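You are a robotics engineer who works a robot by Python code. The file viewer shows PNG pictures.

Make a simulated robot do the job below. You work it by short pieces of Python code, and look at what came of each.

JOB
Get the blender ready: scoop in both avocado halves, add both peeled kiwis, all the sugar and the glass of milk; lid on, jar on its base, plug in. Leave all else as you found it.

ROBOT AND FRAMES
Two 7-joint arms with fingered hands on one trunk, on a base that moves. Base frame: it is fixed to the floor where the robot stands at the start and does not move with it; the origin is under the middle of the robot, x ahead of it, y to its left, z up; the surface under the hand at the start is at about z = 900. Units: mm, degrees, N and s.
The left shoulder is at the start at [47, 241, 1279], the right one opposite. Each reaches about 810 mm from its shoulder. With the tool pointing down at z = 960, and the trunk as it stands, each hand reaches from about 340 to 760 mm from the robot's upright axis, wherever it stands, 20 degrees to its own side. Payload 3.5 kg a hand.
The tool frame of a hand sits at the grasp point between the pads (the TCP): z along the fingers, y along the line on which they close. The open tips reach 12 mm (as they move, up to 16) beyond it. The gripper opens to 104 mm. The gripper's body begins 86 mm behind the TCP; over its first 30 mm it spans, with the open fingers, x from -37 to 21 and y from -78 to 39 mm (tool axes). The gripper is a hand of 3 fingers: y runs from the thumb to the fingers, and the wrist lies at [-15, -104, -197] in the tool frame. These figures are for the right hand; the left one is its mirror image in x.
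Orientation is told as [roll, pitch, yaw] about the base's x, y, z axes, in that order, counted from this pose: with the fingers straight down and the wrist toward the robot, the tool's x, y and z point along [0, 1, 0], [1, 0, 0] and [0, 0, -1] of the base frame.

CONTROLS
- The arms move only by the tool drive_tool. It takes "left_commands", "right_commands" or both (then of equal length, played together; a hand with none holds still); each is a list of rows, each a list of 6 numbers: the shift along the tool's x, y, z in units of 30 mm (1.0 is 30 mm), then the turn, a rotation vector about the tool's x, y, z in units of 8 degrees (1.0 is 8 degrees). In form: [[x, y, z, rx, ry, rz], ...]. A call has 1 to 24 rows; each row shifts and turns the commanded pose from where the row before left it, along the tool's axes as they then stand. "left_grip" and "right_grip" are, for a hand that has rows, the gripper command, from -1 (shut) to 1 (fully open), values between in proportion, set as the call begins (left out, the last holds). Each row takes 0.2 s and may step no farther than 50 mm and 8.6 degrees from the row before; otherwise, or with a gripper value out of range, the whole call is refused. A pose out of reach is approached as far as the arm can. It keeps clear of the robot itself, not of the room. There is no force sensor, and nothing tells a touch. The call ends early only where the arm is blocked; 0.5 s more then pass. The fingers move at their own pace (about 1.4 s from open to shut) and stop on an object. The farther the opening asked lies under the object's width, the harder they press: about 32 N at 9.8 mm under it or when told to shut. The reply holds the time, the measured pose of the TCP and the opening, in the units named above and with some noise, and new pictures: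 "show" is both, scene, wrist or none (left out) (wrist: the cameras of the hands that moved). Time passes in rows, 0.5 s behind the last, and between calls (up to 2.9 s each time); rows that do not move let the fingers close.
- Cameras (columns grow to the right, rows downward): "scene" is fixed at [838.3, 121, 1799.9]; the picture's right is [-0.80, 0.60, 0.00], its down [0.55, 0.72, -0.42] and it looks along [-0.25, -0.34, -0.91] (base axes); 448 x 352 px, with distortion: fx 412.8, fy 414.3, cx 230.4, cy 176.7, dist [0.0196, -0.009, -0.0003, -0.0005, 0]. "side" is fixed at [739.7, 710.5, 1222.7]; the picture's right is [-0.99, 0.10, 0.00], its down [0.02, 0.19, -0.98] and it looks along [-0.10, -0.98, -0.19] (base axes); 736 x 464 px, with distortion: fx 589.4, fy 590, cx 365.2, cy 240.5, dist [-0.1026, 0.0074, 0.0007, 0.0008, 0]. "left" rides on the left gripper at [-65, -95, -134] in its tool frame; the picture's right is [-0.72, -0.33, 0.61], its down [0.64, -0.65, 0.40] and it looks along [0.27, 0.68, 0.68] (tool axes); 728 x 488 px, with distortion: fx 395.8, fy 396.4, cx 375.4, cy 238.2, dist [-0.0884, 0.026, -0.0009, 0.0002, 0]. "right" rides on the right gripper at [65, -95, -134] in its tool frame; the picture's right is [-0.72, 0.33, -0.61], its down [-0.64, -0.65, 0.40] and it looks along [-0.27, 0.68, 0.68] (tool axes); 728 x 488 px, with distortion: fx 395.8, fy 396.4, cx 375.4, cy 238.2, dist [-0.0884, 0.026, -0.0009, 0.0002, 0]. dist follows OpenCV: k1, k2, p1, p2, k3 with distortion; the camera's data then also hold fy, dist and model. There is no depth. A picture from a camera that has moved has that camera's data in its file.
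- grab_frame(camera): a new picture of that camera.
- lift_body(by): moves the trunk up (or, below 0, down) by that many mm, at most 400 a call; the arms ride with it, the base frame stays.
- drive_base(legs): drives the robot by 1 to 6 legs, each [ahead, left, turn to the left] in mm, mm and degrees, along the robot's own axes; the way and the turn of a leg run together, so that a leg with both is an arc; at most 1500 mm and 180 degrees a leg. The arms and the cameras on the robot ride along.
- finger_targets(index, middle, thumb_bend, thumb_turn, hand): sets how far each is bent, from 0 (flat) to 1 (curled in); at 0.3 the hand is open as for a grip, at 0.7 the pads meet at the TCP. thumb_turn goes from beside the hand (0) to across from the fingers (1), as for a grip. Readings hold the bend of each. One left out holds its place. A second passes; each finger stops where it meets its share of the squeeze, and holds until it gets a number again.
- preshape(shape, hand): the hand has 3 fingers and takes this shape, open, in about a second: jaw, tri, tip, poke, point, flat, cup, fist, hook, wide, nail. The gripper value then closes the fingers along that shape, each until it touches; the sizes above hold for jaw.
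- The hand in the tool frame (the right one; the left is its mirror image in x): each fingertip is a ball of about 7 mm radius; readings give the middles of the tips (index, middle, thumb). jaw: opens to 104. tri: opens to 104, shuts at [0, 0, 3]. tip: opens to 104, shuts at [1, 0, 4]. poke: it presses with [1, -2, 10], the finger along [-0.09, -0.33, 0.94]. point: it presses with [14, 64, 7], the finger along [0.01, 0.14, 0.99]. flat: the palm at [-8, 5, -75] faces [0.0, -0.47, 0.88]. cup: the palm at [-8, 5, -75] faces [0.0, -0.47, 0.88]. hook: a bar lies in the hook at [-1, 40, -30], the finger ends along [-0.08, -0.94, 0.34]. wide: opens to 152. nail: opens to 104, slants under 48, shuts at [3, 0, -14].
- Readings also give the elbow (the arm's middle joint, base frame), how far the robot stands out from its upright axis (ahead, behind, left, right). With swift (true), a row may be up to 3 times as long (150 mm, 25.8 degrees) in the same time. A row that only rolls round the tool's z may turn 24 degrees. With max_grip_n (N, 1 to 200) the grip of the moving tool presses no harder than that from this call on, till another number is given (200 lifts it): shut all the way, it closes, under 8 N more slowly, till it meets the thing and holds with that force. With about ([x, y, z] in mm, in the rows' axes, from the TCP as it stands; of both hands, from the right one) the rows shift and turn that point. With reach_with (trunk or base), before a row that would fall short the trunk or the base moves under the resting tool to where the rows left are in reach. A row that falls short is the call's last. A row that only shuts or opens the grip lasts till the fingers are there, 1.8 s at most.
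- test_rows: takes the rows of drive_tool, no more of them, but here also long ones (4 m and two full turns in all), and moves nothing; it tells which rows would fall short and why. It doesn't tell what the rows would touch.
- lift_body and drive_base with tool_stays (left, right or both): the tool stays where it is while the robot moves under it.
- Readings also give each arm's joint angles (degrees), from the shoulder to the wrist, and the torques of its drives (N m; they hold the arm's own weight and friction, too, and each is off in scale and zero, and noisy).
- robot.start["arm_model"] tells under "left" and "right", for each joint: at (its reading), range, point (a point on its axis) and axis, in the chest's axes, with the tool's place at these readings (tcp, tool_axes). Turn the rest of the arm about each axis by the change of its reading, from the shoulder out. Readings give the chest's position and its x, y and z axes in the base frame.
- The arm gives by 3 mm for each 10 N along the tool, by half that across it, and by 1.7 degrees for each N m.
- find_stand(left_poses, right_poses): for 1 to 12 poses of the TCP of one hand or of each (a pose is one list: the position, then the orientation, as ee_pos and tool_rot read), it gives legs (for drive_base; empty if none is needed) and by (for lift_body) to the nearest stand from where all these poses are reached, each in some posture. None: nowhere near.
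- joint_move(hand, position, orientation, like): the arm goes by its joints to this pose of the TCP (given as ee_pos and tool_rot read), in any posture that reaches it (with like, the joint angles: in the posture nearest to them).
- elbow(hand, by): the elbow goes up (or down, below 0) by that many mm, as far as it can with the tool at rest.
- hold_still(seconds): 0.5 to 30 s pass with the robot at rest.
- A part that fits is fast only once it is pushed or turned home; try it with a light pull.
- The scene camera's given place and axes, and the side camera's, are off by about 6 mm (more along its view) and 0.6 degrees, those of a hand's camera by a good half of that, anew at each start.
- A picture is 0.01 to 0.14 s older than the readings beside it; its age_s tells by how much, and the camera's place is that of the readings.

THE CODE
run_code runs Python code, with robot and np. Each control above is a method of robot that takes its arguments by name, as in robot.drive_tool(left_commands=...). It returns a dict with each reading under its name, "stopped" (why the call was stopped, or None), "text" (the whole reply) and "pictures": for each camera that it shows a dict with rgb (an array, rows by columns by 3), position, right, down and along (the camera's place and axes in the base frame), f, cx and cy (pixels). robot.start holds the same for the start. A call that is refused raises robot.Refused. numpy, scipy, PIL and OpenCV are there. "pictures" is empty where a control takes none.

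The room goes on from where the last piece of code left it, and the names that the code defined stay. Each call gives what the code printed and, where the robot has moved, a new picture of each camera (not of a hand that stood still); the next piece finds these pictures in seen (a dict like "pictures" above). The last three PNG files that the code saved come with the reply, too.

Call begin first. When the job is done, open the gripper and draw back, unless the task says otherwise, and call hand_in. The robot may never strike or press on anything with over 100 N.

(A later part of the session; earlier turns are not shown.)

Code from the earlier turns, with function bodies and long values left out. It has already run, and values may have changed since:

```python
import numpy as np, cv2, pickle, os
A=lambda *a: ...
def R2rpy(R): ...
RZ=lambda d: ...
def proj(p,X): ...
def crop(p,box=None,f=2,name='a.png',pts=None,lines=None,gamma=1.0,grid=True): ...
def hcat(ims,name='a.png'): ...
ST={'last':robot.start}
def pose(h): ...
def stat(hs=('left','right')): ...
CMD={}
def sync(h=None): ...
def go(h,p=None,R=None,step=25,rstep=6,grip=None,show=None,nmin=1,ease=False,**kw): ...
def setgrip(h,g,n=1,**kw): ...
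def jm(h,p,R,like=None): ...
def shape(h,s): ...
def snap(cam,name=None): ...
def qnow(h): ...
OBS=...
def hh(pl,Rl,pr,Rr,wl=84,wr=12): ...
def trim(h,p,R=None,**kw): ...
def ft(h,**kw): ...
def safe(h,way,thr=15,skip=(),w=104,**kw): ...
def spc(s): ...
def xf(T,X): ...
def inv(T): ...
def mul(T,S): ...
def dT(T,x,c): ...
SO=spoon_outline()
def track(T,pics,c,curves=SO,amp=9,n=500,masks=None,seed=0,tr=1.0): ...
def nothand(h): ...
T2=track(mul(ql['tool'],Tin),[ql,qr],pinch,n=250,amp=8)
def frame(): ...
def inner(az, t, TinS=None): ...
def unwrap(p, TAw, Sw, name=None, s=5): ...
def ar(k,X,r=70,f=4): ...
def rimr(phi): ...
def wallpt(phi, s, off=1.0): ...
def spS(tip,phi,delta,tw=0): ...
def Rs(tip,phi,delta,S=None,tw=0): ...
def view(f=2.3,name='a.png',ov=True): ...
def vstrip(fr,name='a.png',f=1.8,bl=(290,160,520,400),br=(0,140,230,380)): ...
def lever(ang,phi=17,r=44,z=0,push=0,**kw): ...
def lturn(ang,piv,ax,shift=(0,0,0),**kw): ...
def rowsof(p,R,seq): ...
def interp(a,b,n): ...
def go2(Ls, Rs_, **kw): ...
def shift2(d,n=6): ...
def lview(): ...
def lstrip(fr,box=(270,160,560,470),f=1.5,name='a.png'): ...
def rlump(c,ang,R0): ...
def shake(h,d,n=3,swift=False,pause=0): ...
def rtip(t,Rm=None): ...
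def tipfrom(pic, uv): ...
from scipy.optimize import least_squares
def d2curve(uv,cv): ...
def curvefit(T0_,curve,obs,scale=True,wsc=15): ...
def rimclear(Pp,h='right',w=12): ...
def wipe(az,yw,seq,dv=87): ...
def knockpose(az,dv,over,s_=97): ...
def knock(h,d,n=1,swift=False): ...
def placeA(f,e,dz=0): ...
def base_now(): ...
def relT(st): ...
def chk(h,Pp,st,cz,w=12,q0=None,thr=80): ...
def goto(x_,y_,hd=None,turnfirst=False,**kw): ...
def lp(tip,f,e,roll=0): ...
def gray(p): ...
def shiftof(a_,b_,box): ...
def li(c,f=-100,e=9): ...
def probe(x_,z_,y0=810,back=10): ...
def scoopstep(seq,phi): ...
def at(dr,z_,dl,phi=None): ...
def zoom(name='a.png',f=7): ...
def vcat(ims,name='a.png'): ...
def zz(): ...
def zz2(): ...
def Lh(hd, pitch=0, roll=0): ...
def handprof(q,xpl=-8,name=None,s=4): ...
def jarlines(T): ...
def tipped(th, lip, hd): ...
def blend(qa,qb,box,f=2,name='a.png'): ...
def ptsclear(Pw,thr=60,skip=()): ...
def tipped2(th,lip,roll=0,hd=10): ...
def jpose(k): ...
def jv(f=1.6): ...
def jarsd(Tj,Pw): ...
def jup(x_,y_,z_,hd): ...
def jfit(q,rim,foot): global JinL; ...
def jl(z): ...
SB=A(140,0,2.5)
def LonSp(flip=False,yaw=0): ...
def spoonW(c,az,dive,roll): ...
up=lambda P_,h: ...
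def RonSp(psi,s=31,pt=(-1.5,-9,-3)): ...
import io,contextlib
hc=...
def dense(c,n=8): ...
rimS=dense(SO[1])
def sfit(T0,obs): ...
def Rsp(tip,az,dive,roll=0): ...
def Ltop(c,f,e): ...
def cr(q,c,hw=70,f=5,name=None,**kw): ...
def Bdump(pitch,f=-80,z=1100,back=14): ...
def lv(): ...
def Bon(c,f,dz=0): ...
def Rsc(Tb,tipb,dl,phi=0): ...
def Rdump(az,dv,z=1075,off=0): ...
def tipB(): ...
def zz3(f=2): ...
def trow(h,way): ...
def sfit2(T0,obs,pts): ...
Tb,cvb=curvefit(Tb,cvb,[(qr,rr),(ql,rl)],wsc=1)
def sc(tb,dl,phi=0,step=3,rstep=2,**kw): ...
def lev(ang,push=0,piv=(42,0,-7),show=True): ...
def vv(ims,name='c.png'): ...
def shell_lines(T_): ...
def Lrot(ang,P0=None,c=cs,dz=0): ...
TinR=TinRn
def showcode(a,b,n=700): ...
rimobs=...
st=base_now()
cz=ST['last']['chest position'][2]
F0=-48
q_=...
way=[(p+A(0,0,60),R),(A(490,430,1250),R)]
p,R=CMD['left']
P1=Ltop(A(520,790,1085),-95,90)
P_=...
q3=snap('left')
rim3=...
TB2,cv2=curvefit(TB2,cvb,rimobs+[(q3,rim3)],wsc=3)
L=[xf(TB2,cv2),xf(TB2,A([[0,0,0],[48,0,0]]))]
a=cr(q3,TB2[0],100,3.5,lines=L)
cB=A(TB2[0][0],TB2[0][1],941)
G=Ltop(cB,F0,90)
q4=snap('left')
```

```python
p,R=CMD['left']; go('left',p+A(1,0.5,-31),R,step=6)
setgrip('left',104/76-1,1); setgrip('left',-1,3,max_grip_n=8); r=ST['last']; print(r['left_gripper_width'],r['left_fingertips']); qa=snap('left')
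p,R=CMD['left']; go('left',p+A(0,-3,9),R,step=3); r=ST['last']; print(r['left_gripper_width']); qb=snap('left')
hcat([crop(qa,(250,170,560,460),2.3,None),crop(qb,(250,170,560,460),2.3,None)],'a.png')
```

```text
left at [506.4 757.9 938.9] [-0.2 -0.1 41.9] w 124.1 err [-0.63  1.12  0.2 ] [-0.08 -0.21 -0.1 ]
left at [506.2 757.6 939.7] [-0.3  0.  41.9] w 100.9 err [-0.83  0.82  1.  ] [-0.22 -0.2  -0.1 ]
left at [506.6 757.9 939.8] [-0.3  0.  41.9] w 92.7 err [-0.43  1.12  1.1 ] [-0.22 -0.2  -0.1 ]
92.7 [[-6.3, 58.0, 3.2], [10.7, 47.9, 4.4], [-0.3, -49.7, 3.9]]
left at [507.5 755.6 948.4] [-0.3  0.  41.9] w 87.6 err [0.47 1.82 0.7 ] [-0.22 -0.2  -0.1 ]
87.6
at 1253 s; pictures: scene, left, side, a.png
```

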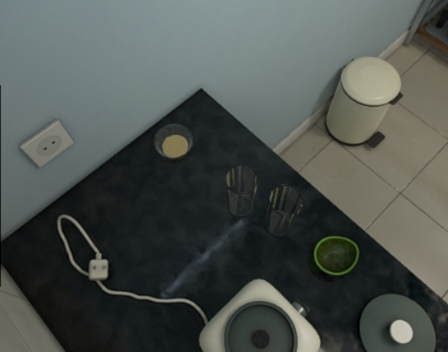

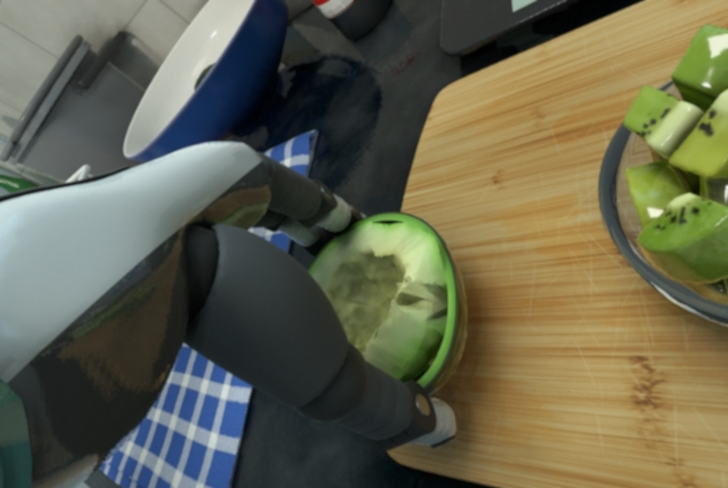

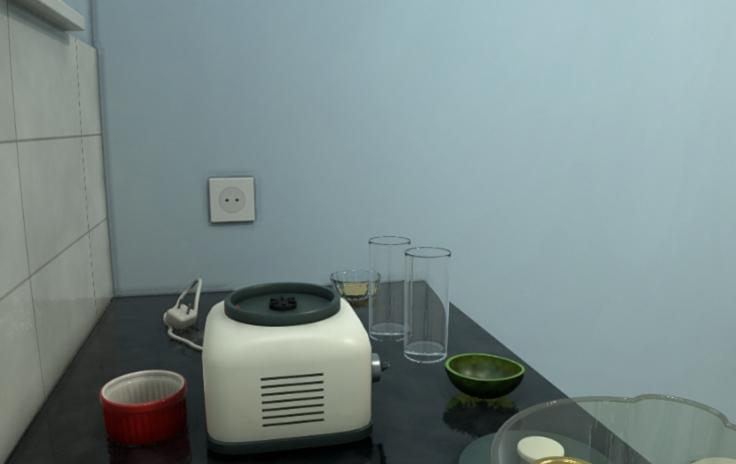

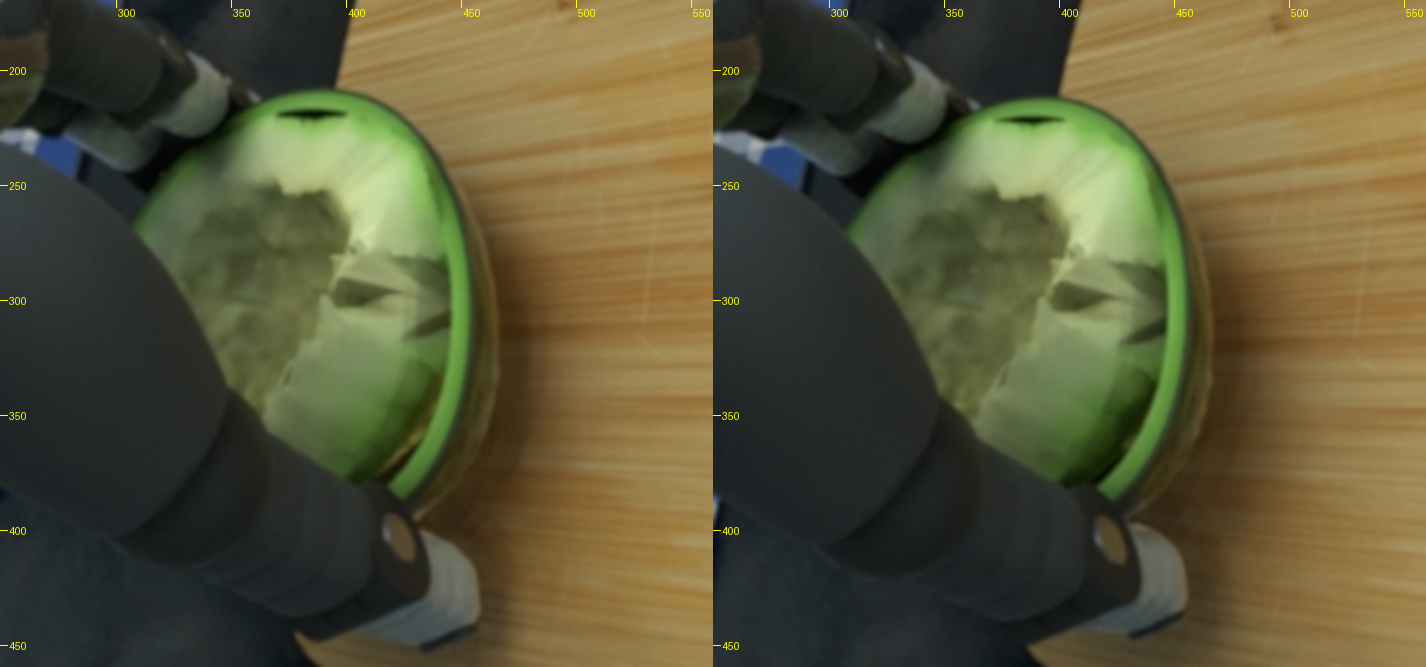

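```python
way=[Ltop((505,735,949),-55,90),Ltop((503,733,949),-115,90),Ltop((501,734,949),-178,90)]
safe('left',way,thr=5,w=90,skip=('avoB',),step=8,rstep=5,ease=True); print(ST['last']['left_gripper_width']); qa=snap('left')
P_=Ltop((501,734,941),-178,90); go('left',*P_,step=3)
for w in (94,102,112): setgrip('left',w/76-1,1)
go('left',P_[0]+A(0,0,45),P_[1],step=8)
safe('left',[Ltop((510,770,1060),-130,90)],thr=5,w=112,skip=('avoB',),step=15,rstep=5)
q3=snap('left')
hcat([crop(qa,(250,170,560,460),2.3,None),cr(q3,A(501,734,952),110,3.03)],'a.png')
```

```text
Traceback (most recent call last):
  File "code323", line 2, in <module>
    safe('left',way,thr=5,w=90,skip=('avoB',),step=8,rstep=5,ease=True); print(ST['last']['left_gripper_width']); qa=snap('left')
    ~~~~^^^^^^^^^^^^^^^^^^^^^^^^^^^^^^^^^^^^^^^^^^^^^^^^^^^^^^^^^^^^^^^
  File "code44", line 10, in safe
    if bad or worst>3: raise RuntimeError('unsafe %s ikerr %.1f q %s'%(bad,worst,np.round(q)))
                       ^^^^^^^^^^^^^^^^^^^^^^^^^^^^^^^^^^^^^^^^^^^^^^^^^^^^^^^^^^^^^^^^^^^^^^^
RuntimeError: unsafe {'kbowl': (3, 'hand7')} ikerr 0.2 q [ 76.  35. -93.  78. 105. -45. -47.]
at 1253 s; pictures: none, as the robot has not moved
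```

```python
way=[Ltop((503,742,949),-55,90),Ltop((499,741,949),-115,90),Ltop((495,740,949),-178,90)]
safe('left',way,thr=5,w=90,skip=('avoB',),step=8,rstep=5,ease=True); print(ST['last']['left_gripper_width']); qa=snap('left')
P_=Ltop((495,740,941),-178,90); go('left',*P_,step=3)
for w in (94,102,110): setgrip('left',w/76-1,1)
go('left',P_[0]+A(0,0,60),P_[1],step=8)
safe('left',[Ltop((510,770,1060),-130,90)],thr=5,w=110,skip=('avoB',),step=15,rstep=5)
q3=snap('left')
hcat([crop(qa,(250,170,560,460),2.3,None),cr(q3,A(495,740,952),110,3.03)],'a.png')
```

```text
left at [494.9 740.4 948.6] [ -0.1  -0.1 -87.9] w 87.3 err [-0.1  0.4 -0.4] [-0.1  0.1  0.1]
87.3
left at [495.2 741.5 940.5] [  0.   -0.2 -87.8] w 87.3 err [ 0.2  1.5 -0.5] [-0.2  -0.01  0.2 ]
left at [495.2 741.5 940.4] [ -0.1  -0.2 -87.8] w 92.8 err [ 0.2  1.5 -0.6] [-0.2   0.09  0.2 ]
left at [495.2 741.4 940.6] [ -0.1  -0.2 -87.8] w 98.7 err [ 0.2  1.4 -0.4] [-0.2   0.09  0.2 ]
left at [495.2 741.6 940.4] [ -0.1  -0.2 -87.8] w 112.1 err [ 0.2  1.6 -0.6] [-0.2   0.09  0.2 ]
left at [ 494.3  741.6 1003.4] [ -0.1  -0.2 -87.8] w 112.2 err [-0.7  1.6  2.4] [-0.2   0.09  0.2 ]
left at [ 509.8  771.4 1059.7] [  0.   -0.2 -40. ] w 112.2 err [-0.2  1.4 -0.3] [-0.13 -0.15  0.  ]
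at 1270 s; pictures: scene, left, side, a.png
```

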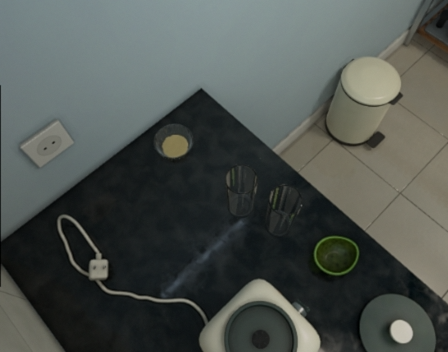

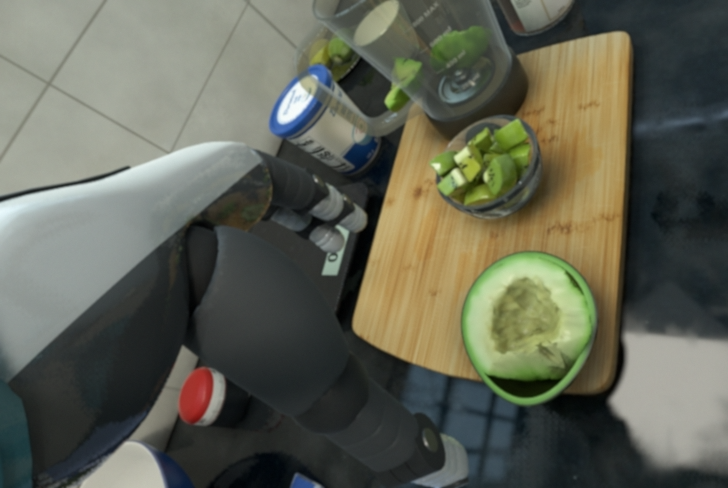

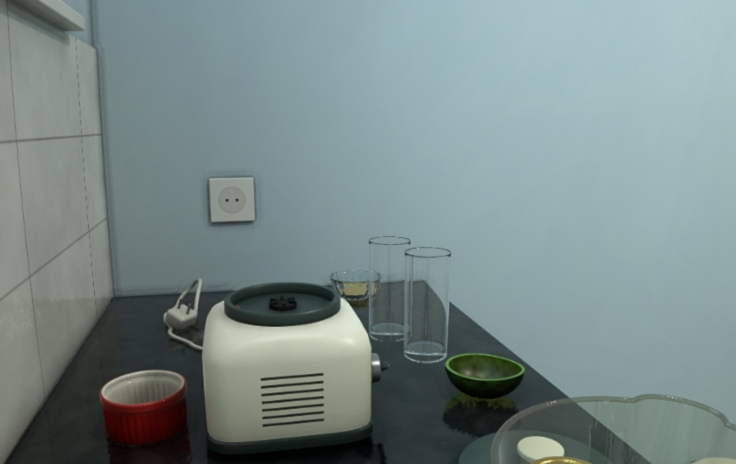

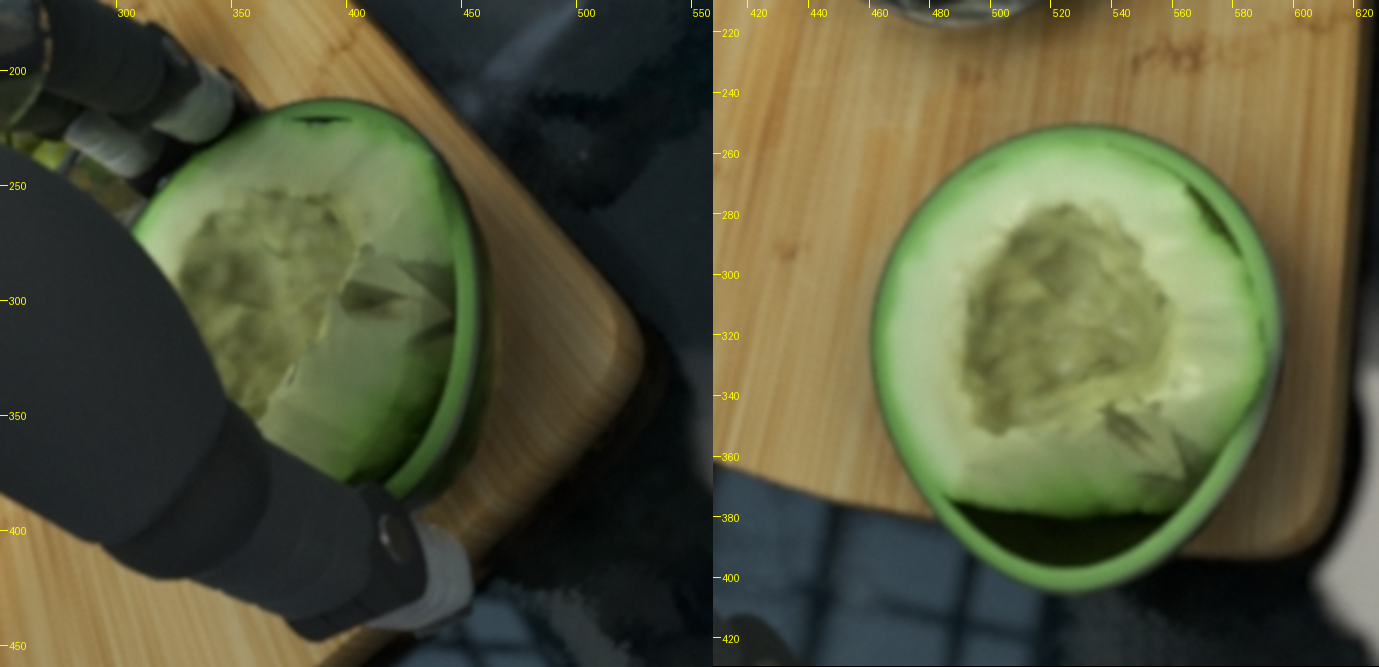

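```python
rim3=[(461,320),(467,293),(483,270),(506,255),(532,250),(560,257),(582,277),(594,303),(596,328),(588,355),(570,382),(548,399),(526,405),(504,399),(484,381),(468,352)]
qB3=q3; TB3,_=curvefit((A(495,740,952.5),RZ(95)),cv2,[(q3,rim3)],scale=False); print(TB3[0].round(1),TB3[1].round(2))
OBS['avoB']=(495,740,48,953)
shape('left','tri'); setgrip('left',40/52-1,1,max_grip_n=10)
Ts=spoonW((560,855,1080),58,40,30); pl=mul(Ts,LonSp()); pr=mul(Ts,inv(TinR)); plpre=(pl[0]-pl[1][:,2]*65,pl[1])
print(chk('left',plpre,st,cz,w=40,q0=A(28,60,-53,108,100,30,-3)),chk('right',pr,st,cz,w=10,q0=qnow('right')))
p,R=CMD['left']; safe('left',[(p+A(20,60,60),R)],thr=10,w=40,step=20)
jm('left',plpre[0]+A(0,0,20),plpre[1],like=[28,60,-53,108,100,30,-3]); sync('left')
go('left',*plpre,step=10)
way=[(CMD['right'][0]+A(0,150,0),CMD['right'][1]),(pr[0]+A(0,-40,60),pr[1]),pr]
print(trow('right',way))
```

```text
rms 0.53 scale [1. 1.]
[494.7 741.  947.2] [[-0.2  -0.98 -0.04]
 [ 0.97 -0.21  0.08]
 [-0.09 -0.02  1.  ]]
left at [ 509.7  771.3 1059.9] [ -0.1  -0.2 -40.2] w 41.8 err [-0.3  1.3 -0.1] [-0.21 -0.09 -0.2 ]
([20, 75, -50, 117, 104, 35, 1], 0.0, {}) ([59, -4, -69, 92, -12, -65, 55], 0.0, {})
left at [ 529.2  831.  1119.6] [ -0.1  -0.2 -40.3] w 41.6 err [-0.8  1.  -0.4] [-0.21 -0.09 -0.3 ]
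left [522.2, 903.5, 1128.0] [-59.2, -41.7, 16.0] w 41.6 q [21.3, 77.6, -49.3, 118.6, 107.3, 34.2, -0.7] elb [159.3, 1217.7, 1231.5]
t 1277.5 base [-19.4, 713.1, -9.9] chest [3.1, 707.5, 1309.0]
left at [ 519.9  903.1 1106.6] [-59.3 -41.7  16. ] w 41.6 err [-0.93 -0.34 -0.73] [-0.03 -0.15 -0.13]
every row is in reach
right fingertips at the last pose, as now bent (base frame): [[530.0, 793.0, 1149.0], [530.0, 775.0, 1149.0], [530.0, 784.0, 1135.0]]
at 1278 s; pictures: scene, left, side
```

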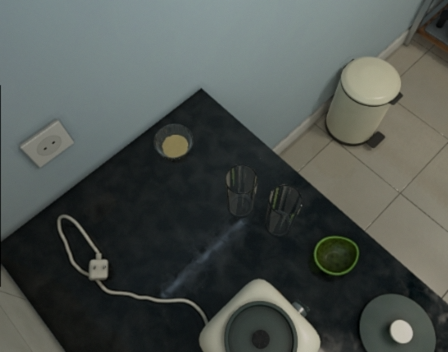

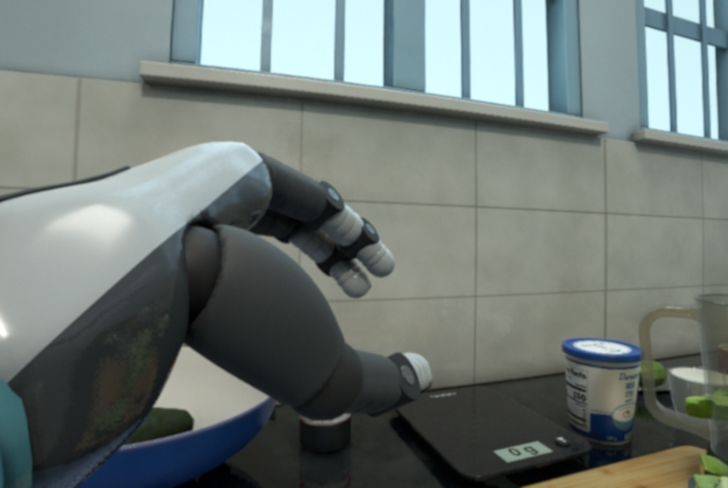

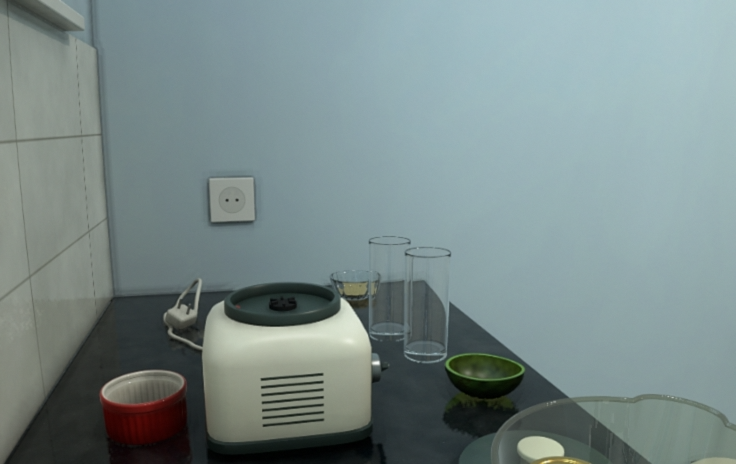

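```python
safe('right',way,thr=15,w=10,step=15,rstep=3,ease=True); trim('right',pr[0])
print(hh(*pose('left'),*pose('right')))
qr=snap('right'); ql=snap('left'); T_=mul(qr['tool'],TinR); ln=[xf(T_,rimS),xf(T_,hc)]
hcat([crop(qr,(110,190,410,420),2.6,None,gamma=.7,lines=ln),crop(ql,(380,160,728,390),2.6,None,gamma=.7,lines=ln)],'a.png')
```

```text
right at [ 538.   788.8 1151.1] [ -7.3 -41.8  22. ] w 1.7 err [-1.71  0.37  0.87] [-0.08 -0.21  0.55]
right at [ 540.8  786.8 1148.9] [ -7.2 -41.8  22. ] w 1.7 err [-0.61 -1.27 -0.47] [-0.01 -0.18  0.62]
(94, 'hand12', 'hand12')
at 1289 s; pictures: scene, right, side, a.png
```

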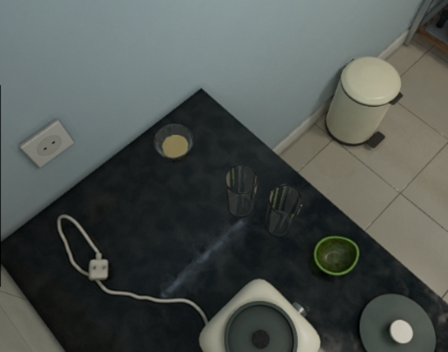

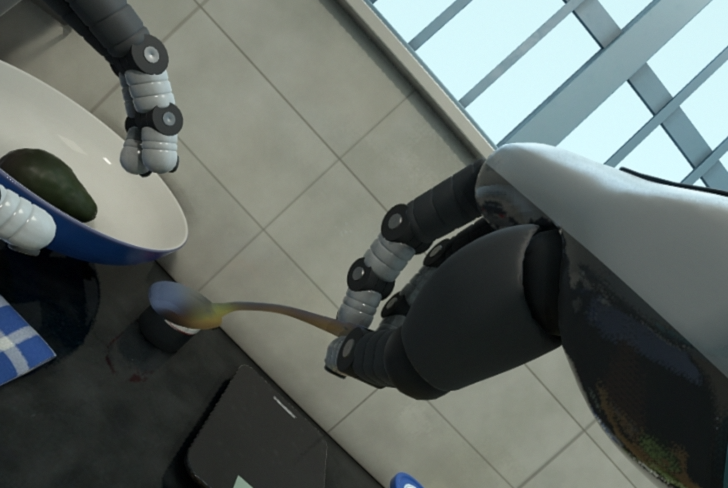

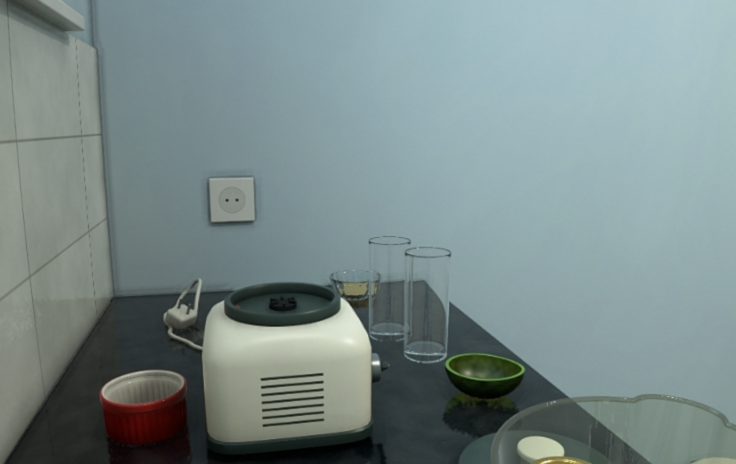

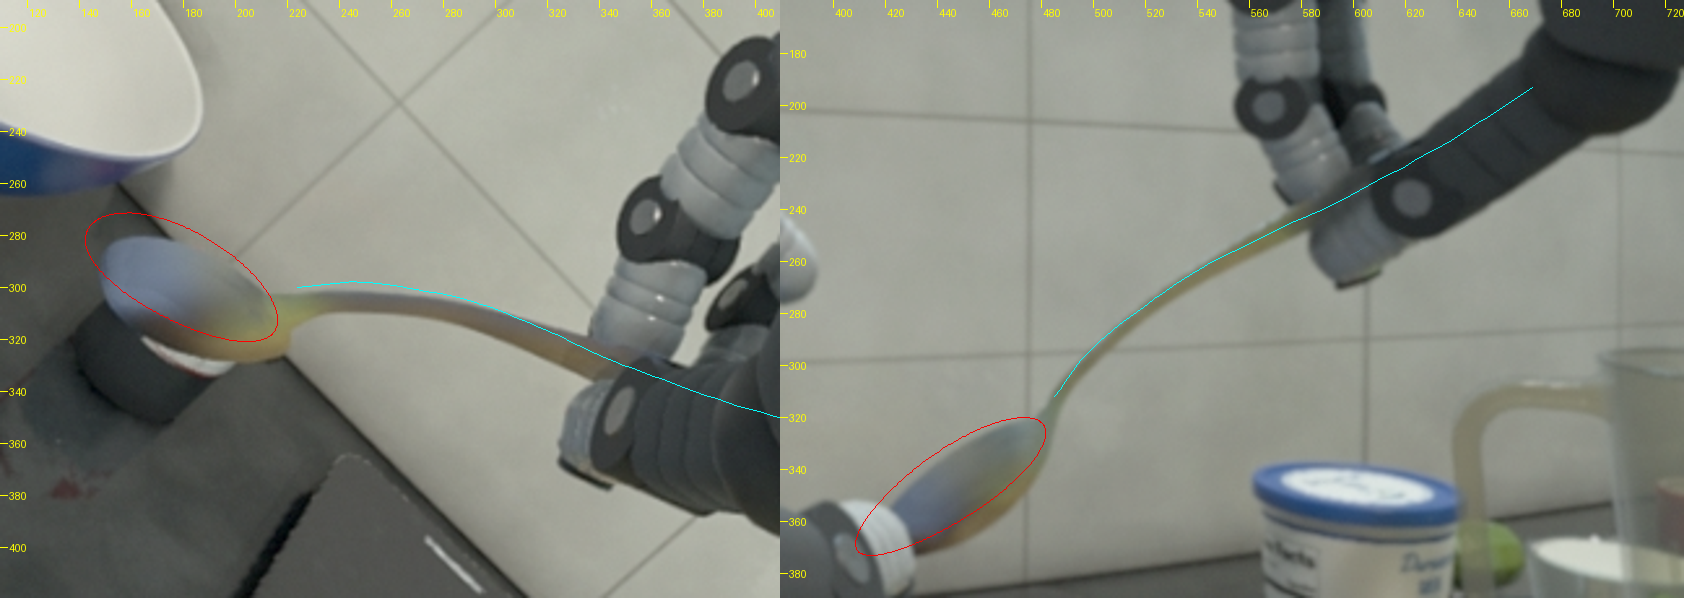

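```python
def sfit3(T0,obs,pts=()):
    def f_(v):
        Tt=dT(T0,v,spc(60)); o=[d2curve(np.array(uv,float),proj(q,xf(Tt,cv))) for q,cv,uv in obs]
        o+=[(proj(q,xf(Tt,A(p3)))[0]-A(uv))*1.5 for q,p3,uv in pts]
        return np.concatenate(o+[v*0.1])
    s=least_squares(f_,np.zeros(6),loss='soft_l1'); print(s.x.round(1),np.sqrt(np.mean(s.fun**2)).round(2)); return dT(T0,s.x,spc(60))
obs=[(qr,rimS,[(150,287),(163,280.5),(180,282),(197,290),(210,300),(221,320),(212,327),(149,298)]),
     (qr,hc,[(230,304),(260,304),(290,310),(320,320),(345,328)]),
     (ql,rimS,[(425,347),(440,335),(460,323),(474,320)]),
     (ql,hc,[(487,312),(500,296),(520,278),(545,262),(580,244)])]
T_=sfit3(T_,obs); ln=[xf(T_,rimS),xf(T_,hc)]
a=crop(qr,(110,190,410,420),2.2,None,gamma=.7,lines=ln); b=crop(ql,(380,160,728,390),2.2,None,gamma=.7,lines=ln)
pl=mul(T_,LonSp()); print(pl[0].round(1),np.round(R2rpy(pl[1]),1))
go('left',pl[0]-pl[1][:,2]*35,pl[1],step=10,rstep=3); trim('left',pl[0]-pl[1][:,2]*35); offL=CMD['left'][0]-(pl[0]-pl[1][:,2]*35)
go('left',pl[0]+offL,pl[1],step=8)
qr2=snap('right'); ql2=snap('left')
c=crop(qr2,(70,170,370,400),2.2,None,gamma=.7,lines=ln); d=crop(ql2,(300,160,648,390),2.2,None,gamma=.7,lines=ln)
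vv([hcat([a,b],'/tmp/x.png'),hcat([c,d],'/tmp/x.png')],'a.png')
```

```text
[ 6.2 -1.7 -1.7 -0.5  2.2 -2.1] 1.14
[ 563.8  851.9 1078.2] [-59.2 -39.6  14.5]
left at [ 541.9  877.  1091.7] [-59.4 -39.5  14.8] w 41.6 err [-3.3  -1.16 -0.28] [-0.2   0.06  0.19]
left at [ 545.3  878.7 1091.9] [-59.2 -39.5  14.7] w 41.6 err [-3.19 -0.61 -0.36] [-0.06  0.1   0.22]
left at [ 565.6  853.5 1079.3] [-59.5 -39.7  14.9] w 41.6 err [-1.47  0.43  0.86] [-0.23 -0.16  0.23]
at 1292 s; pictures: scene, left, side, x.png, a.png
```

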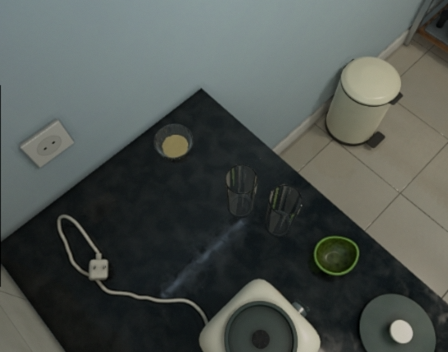

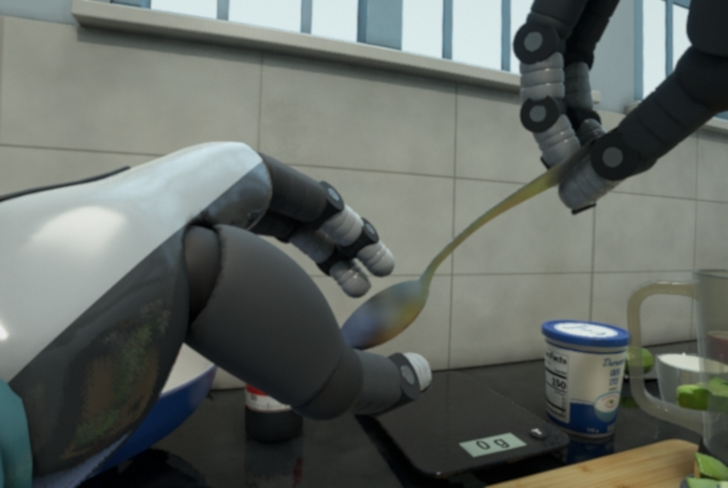

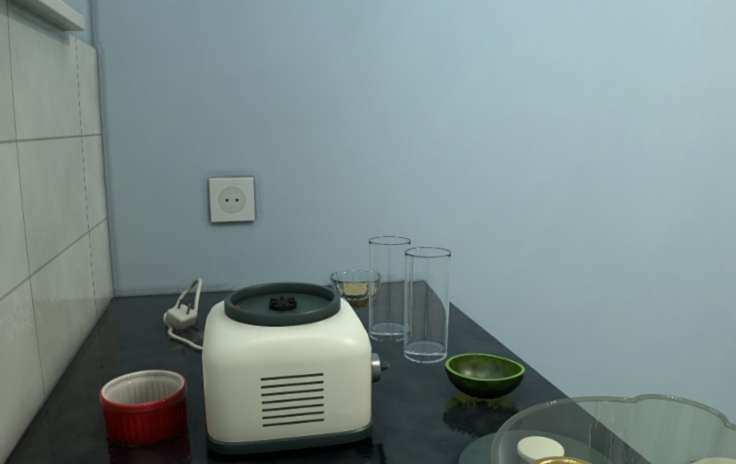

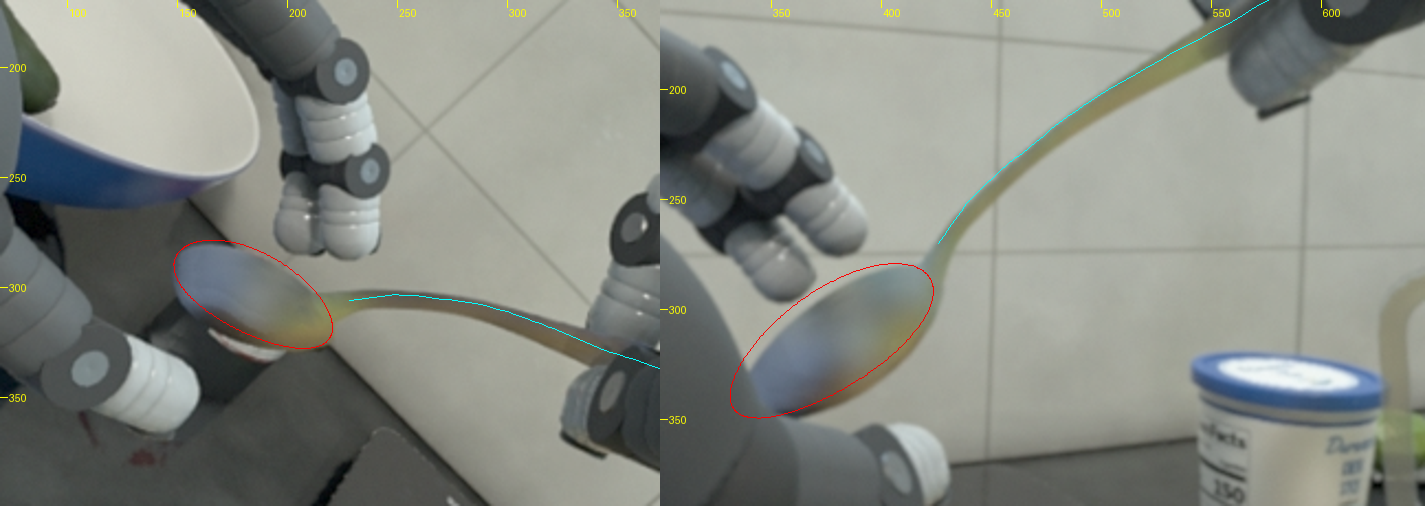

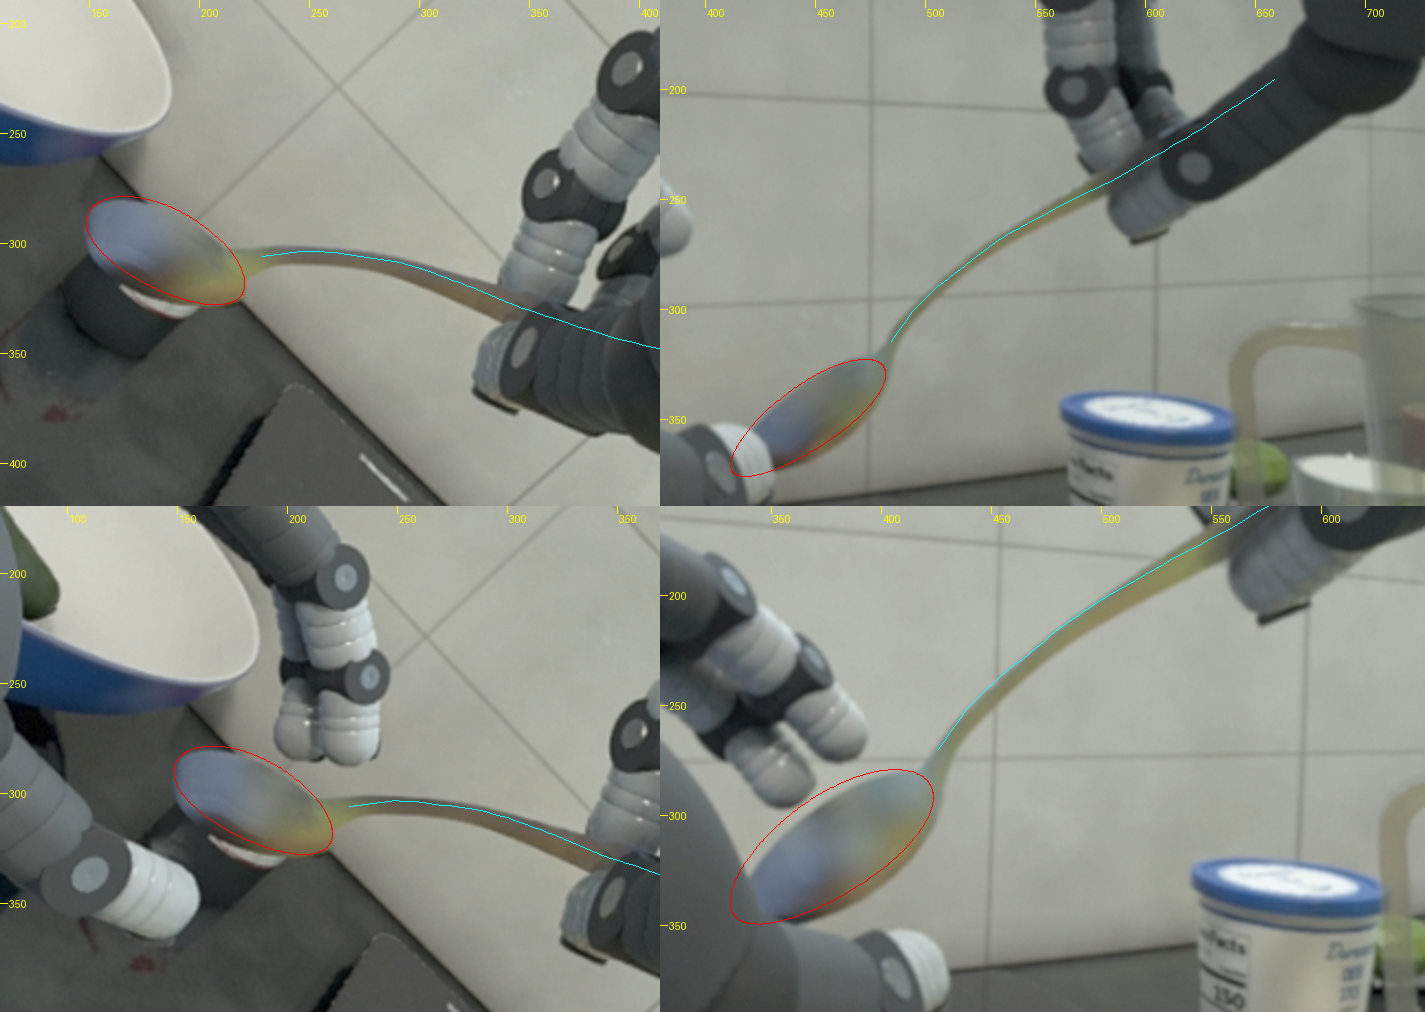

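```python
print(xf(mul(inv(pose('left')),T_),SB).round(1))
p,R=CMD['left']; go('left',p-offL*0.5,R,step=3); print(xf(mul(inv(pose('left')),T_),SB).round(1))
setgrip('left',16/52-1,1,max_grip_n=10); setgrip('left',-1,3,max_grip_n=10); r=ST['last']; print(r['left_gripper_width'],r['left_fingertips'],r['right_fingertips'])
qr=snap('right'); ql=snap('left')
hcat([crop(qr,(110,190,410,400),2.4,None,gamma=.7,lines=ln),crop(ql,(300,100,640,390),1.74,None,gamma=.7,lines=ln)],'a.png')
```

```text
[[ 1.  -2.4  3.7]]
left at [ 565.7  853.8 1077.7] [-59.3 -39.6  14.7] w 41.6 err [ 0.28  1.31 -0.6 ] [-0.11 -0.02  0.16]
[[-0.3 -1.5  3.2]]
left at [ 565.5  854.  1077.8] [-59.3 -39.6  14.7] w 17.2 err [ 0.08  1.51 -0.5 ] [-0.11 -0.02  0.16]
left at [ 565.6  854.  1077.8] [-59.3 -39.6  14.8] w 1.7 err [ 0.18  1.51 -0.5 ] [-0.11 -0.02  0.26]
1.7 [[-9.6, 6.4, 2.6], [8.4, 7.2, 2.7], [0.4, -7.4, 1.5]] [[7.2, -4.8, -4.8], [-9.9, -9.6, -7.4], [-0.2, -16.7, 3.7]]
at 1295 s; pictures: scene, left, side, a.png
```

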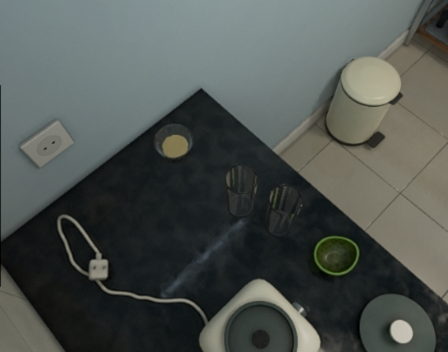

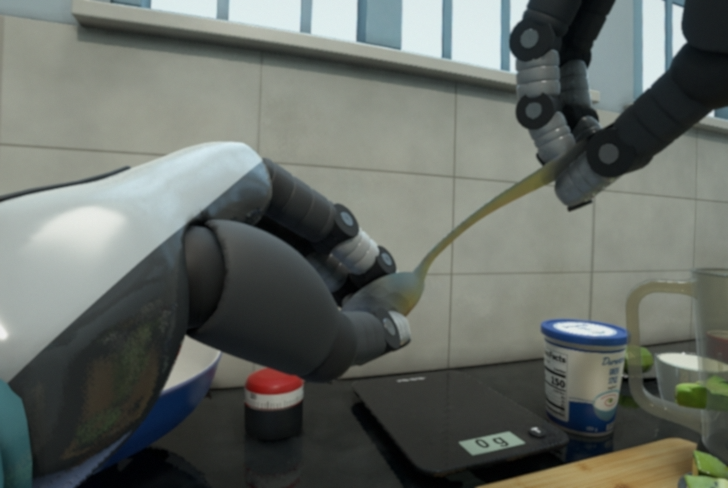

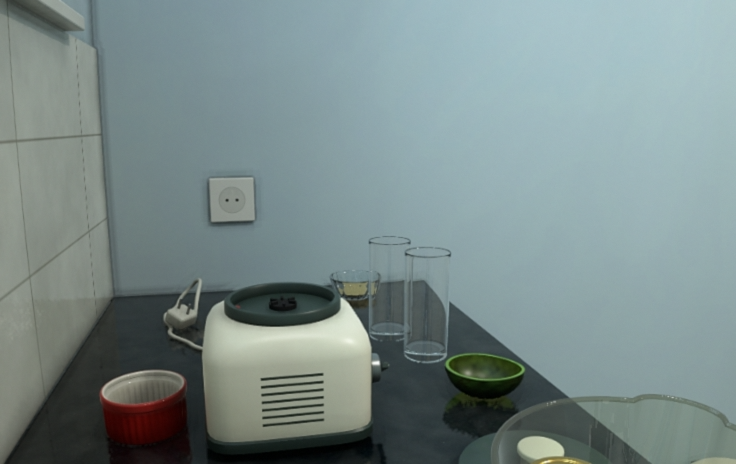

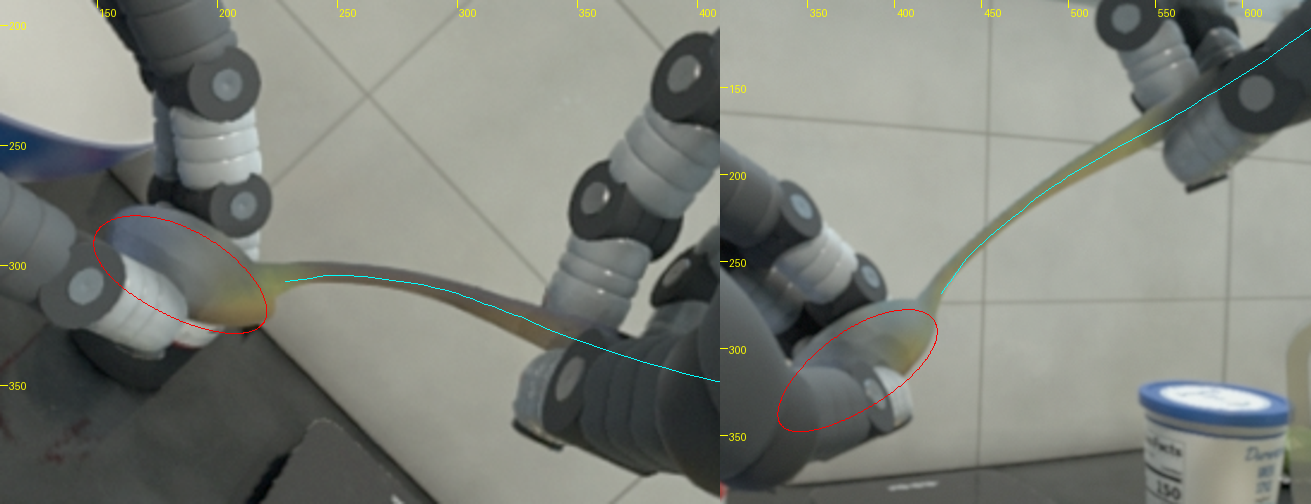

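```python
r=ft('right',index=0.68,middle=0.68); print(r['right_fingertips'],r['right_bend'])
r=ft('right',index=0.5,middle=0.5,thumb_bend=0.55); print(r['right_fingertips'],r['right_bend'])
p,R=CMD['right']; go('right',p-R[:,1]*4-T_[1][:,0]*15,R,step=5); go('right',p-R[:,1]*4-T_[1][:,0]*70,R,step=12)
qr=snap('right'); ql=snap('left')
with contextlib.redirect_stdout(io.StringIO()):
    T2=track(T_,[qr,ql],spc(140),amp=4,n=200,tr=0.8,masks=[nothand('right'),nothand('left')])
ln=[xf(T2,c) for c in SO]
hcat([crop(qr,(130,180,430,400),2.8,None,gamma=.7,lines=ln),crop(ql,(330,40,728,380),1.8,None,gamma=.7,lines=ln)],'a.png')
```

```text
[[10.5, 8.4, 3.9], [-11.2, 7.3, 5.0], [-1.0, -16.2, 3.6]] [0.69, 0.69, 0.69, 1.0]
[[6.6, 32.4, 4.4], [-10.5, 25.4, 4.4], [0.3, -28.0, 2.2]] [0.51, 0.56, 0.56, 1.0]
right at [ 532.4  777.1 1156.2] [ -7.1 -41.8  21.9] w 45.7 err [-0.2  -0.39 -0.43] [ 0.06 -0.16  0.59]
right at [ 509.4  742.9 1193.7] [ -7.2 -41.7  22.1] w 45.7 err [-1.08  0.23  0.69] [-0.05 -0.09  0.72]
Traceback (most recent call last):
  File "code329", line 6, in <module>
    T2=track(T_,[qr,ql],spc(140),amp=4,n=200,tr=0.8,masks=[nothand('right'),nothand('left')])
                                                           ~~~~~~~^^^^^^^^^
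  File "code55", line 3, in nothand
    m=handmask(h)
  File "code13", line 10, in handmask
    cv2.fillPoly(m,[poly.astype(np.int32)],0); return m
    ^^^^^^^^^^^^
AttributeError: 'numpy.ndarray' object has no attribute 'fillPoly'
at 1300 s; pictures: scene, right, side
```

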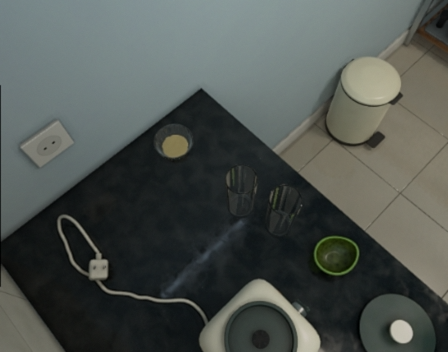

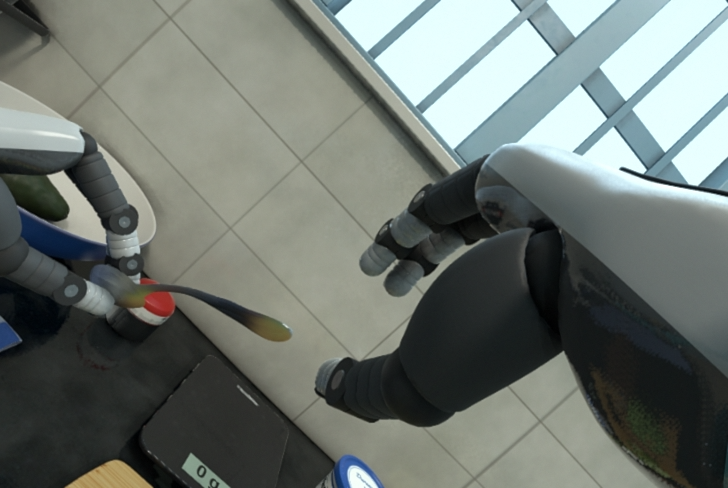

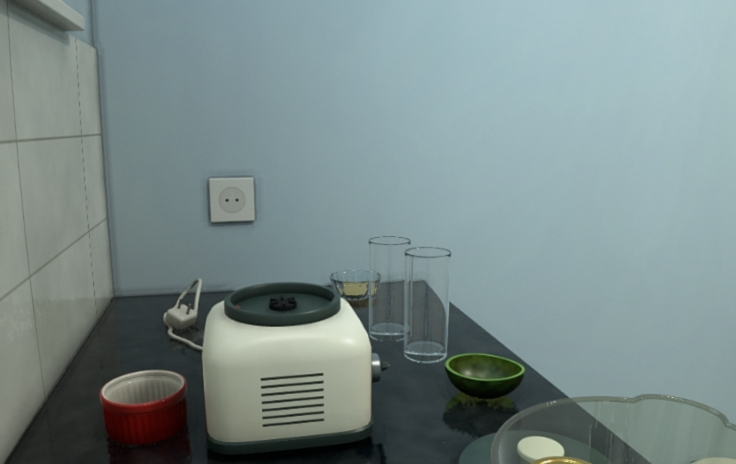

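```python
cvB2=cv2; import cv2
with contextlib.redirect_stdout(io.StringIO()):
    T2=track(T_,[qr,ql],spc(140),amp=4,n=200,tr=0.8,masks=[nothand('right'),nothand('left')])
ln=[xf(T2,c) for c in SO]
hcat([crop(qr,(60,220,340,400),3.4,None,gamma=.7,lines=ln),crop(ql,(330,40,728,380),1.8,None,gamma=.7,lines=ln)],'a.png')
```

```text
at 1300 s; pictures: a.png
```

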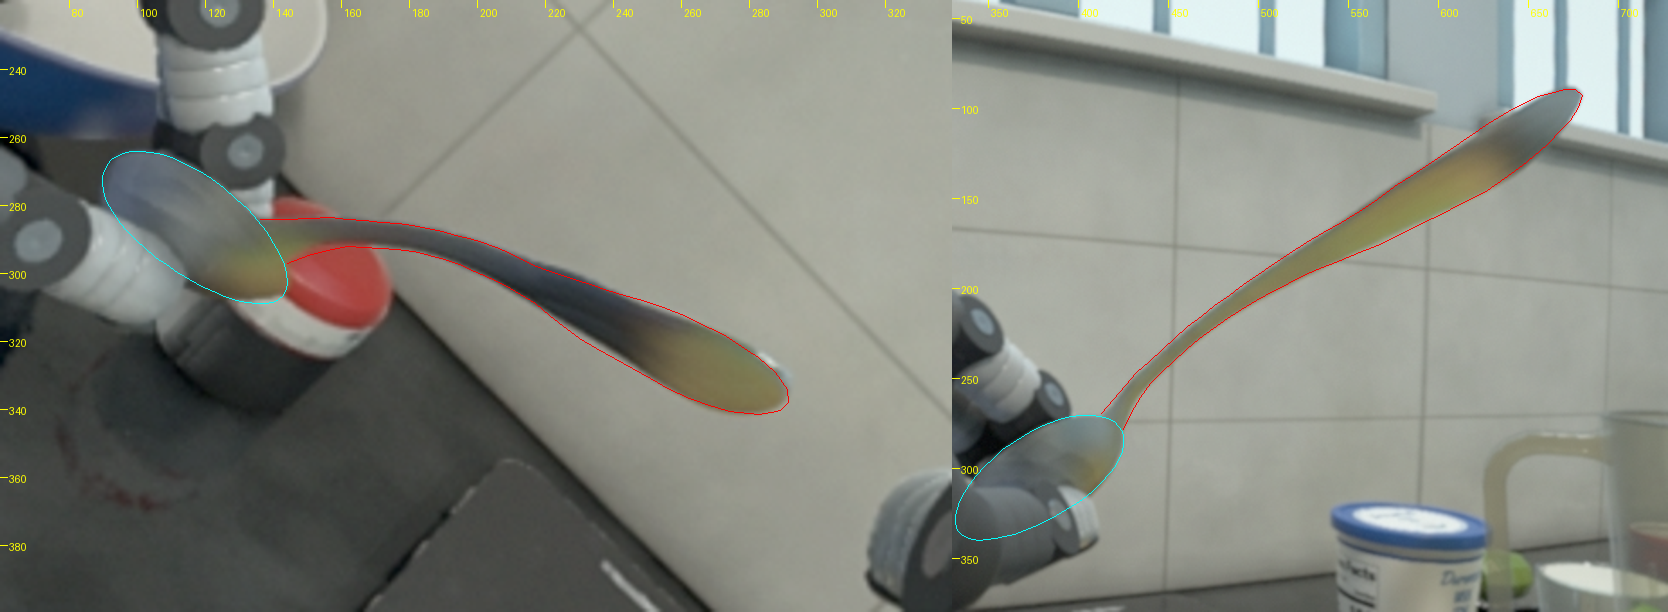

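```python
SpL=mul(inv(ql['tool']),T2)
r=ft('right',index=0.5,middle=0.5,thumb_bend=0.63,thumb_turn=1); print(r['right_fingertips'],r['right_bend'])
RS=RonSp(43,27); pr=mul(T2,RS); offR=-pr[1][:,1]*5
pre=(pr[0]-pr[1][:,2]*45+offR,pr[1])
print(hh(*pose('left'),*pr),chk('right',pr,st,cz,w=30,q0=qnow('right')))
safe('right',[(pre[0]-T2[1][:,0]*25,pre[1]),pre],thr=15,w=30,step=12,rstep=4)
go('right',pr[0]+offR-pr[1][:,2]*20,pr[1],step=10); go('right',pr[0]+offR,pr[1],step=6); trim('right',pr[0]+offR)
qr=snap('right'); ql=snap('left')
T2=mul(ql['tool'],SpL); ln=[xf(T2,c) for c in SO]
print('handle pt in right tool',xf(mul(inv(qr['tool']),T2),A(27,0,3.6))[0].round(1))
ftp=xf(qr['tool'],A(ST['last']['right_fingertips']))
hcat([crop(qr,(230,200,460,400),3.5,None,gamma=.6,lines=ln,pts=ftp),crop(ql,(498,0,728,200),3.5,None,gamma=.7,lines=ln,pts=ftp)],'a.png')
```

```text
[[6.2, 33.1, 3.6], [-11.0, 32.9, 4.3], [-0.2, -18.3, 2.8]] [0.5, 0.5, 0.63, 1.0]
(23, 'hand12', 'hand12') ([65, -11, -81, 86, -24, -87, 74], 0.2, {})
right at [ 491.8  782.4 1184.1] [ -6.4 -48.    1.4] w 35.9 err [-0.03 -1.15  1.44] [-0.   -0.19 -0.03]
right at [ 511.7  779.2 1165.6] [ -6.3 -47.9   1.6] w 35.9 err [ 1.4  -2.02 -0.38] [ 0.06 -0.09  0.25]
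right at [ 526.4  776.9 1151.4] [ -6.2 -48.    1.5] w 35.9 err [ 1.32 -2.46 -1.23] [ 0.13 -0.19  0.22]
right at [ 523.3  780.3 1153.5] [ -6.4 -47.9   1.5] w 35.9 err [-0.45 -1.52 -0.36] [-0.   -0.09  0.07]
handle pt in right tool [-2.6 -3.5 -1.7]
at 1306 s; pictures: scene, right, side, a.png
```

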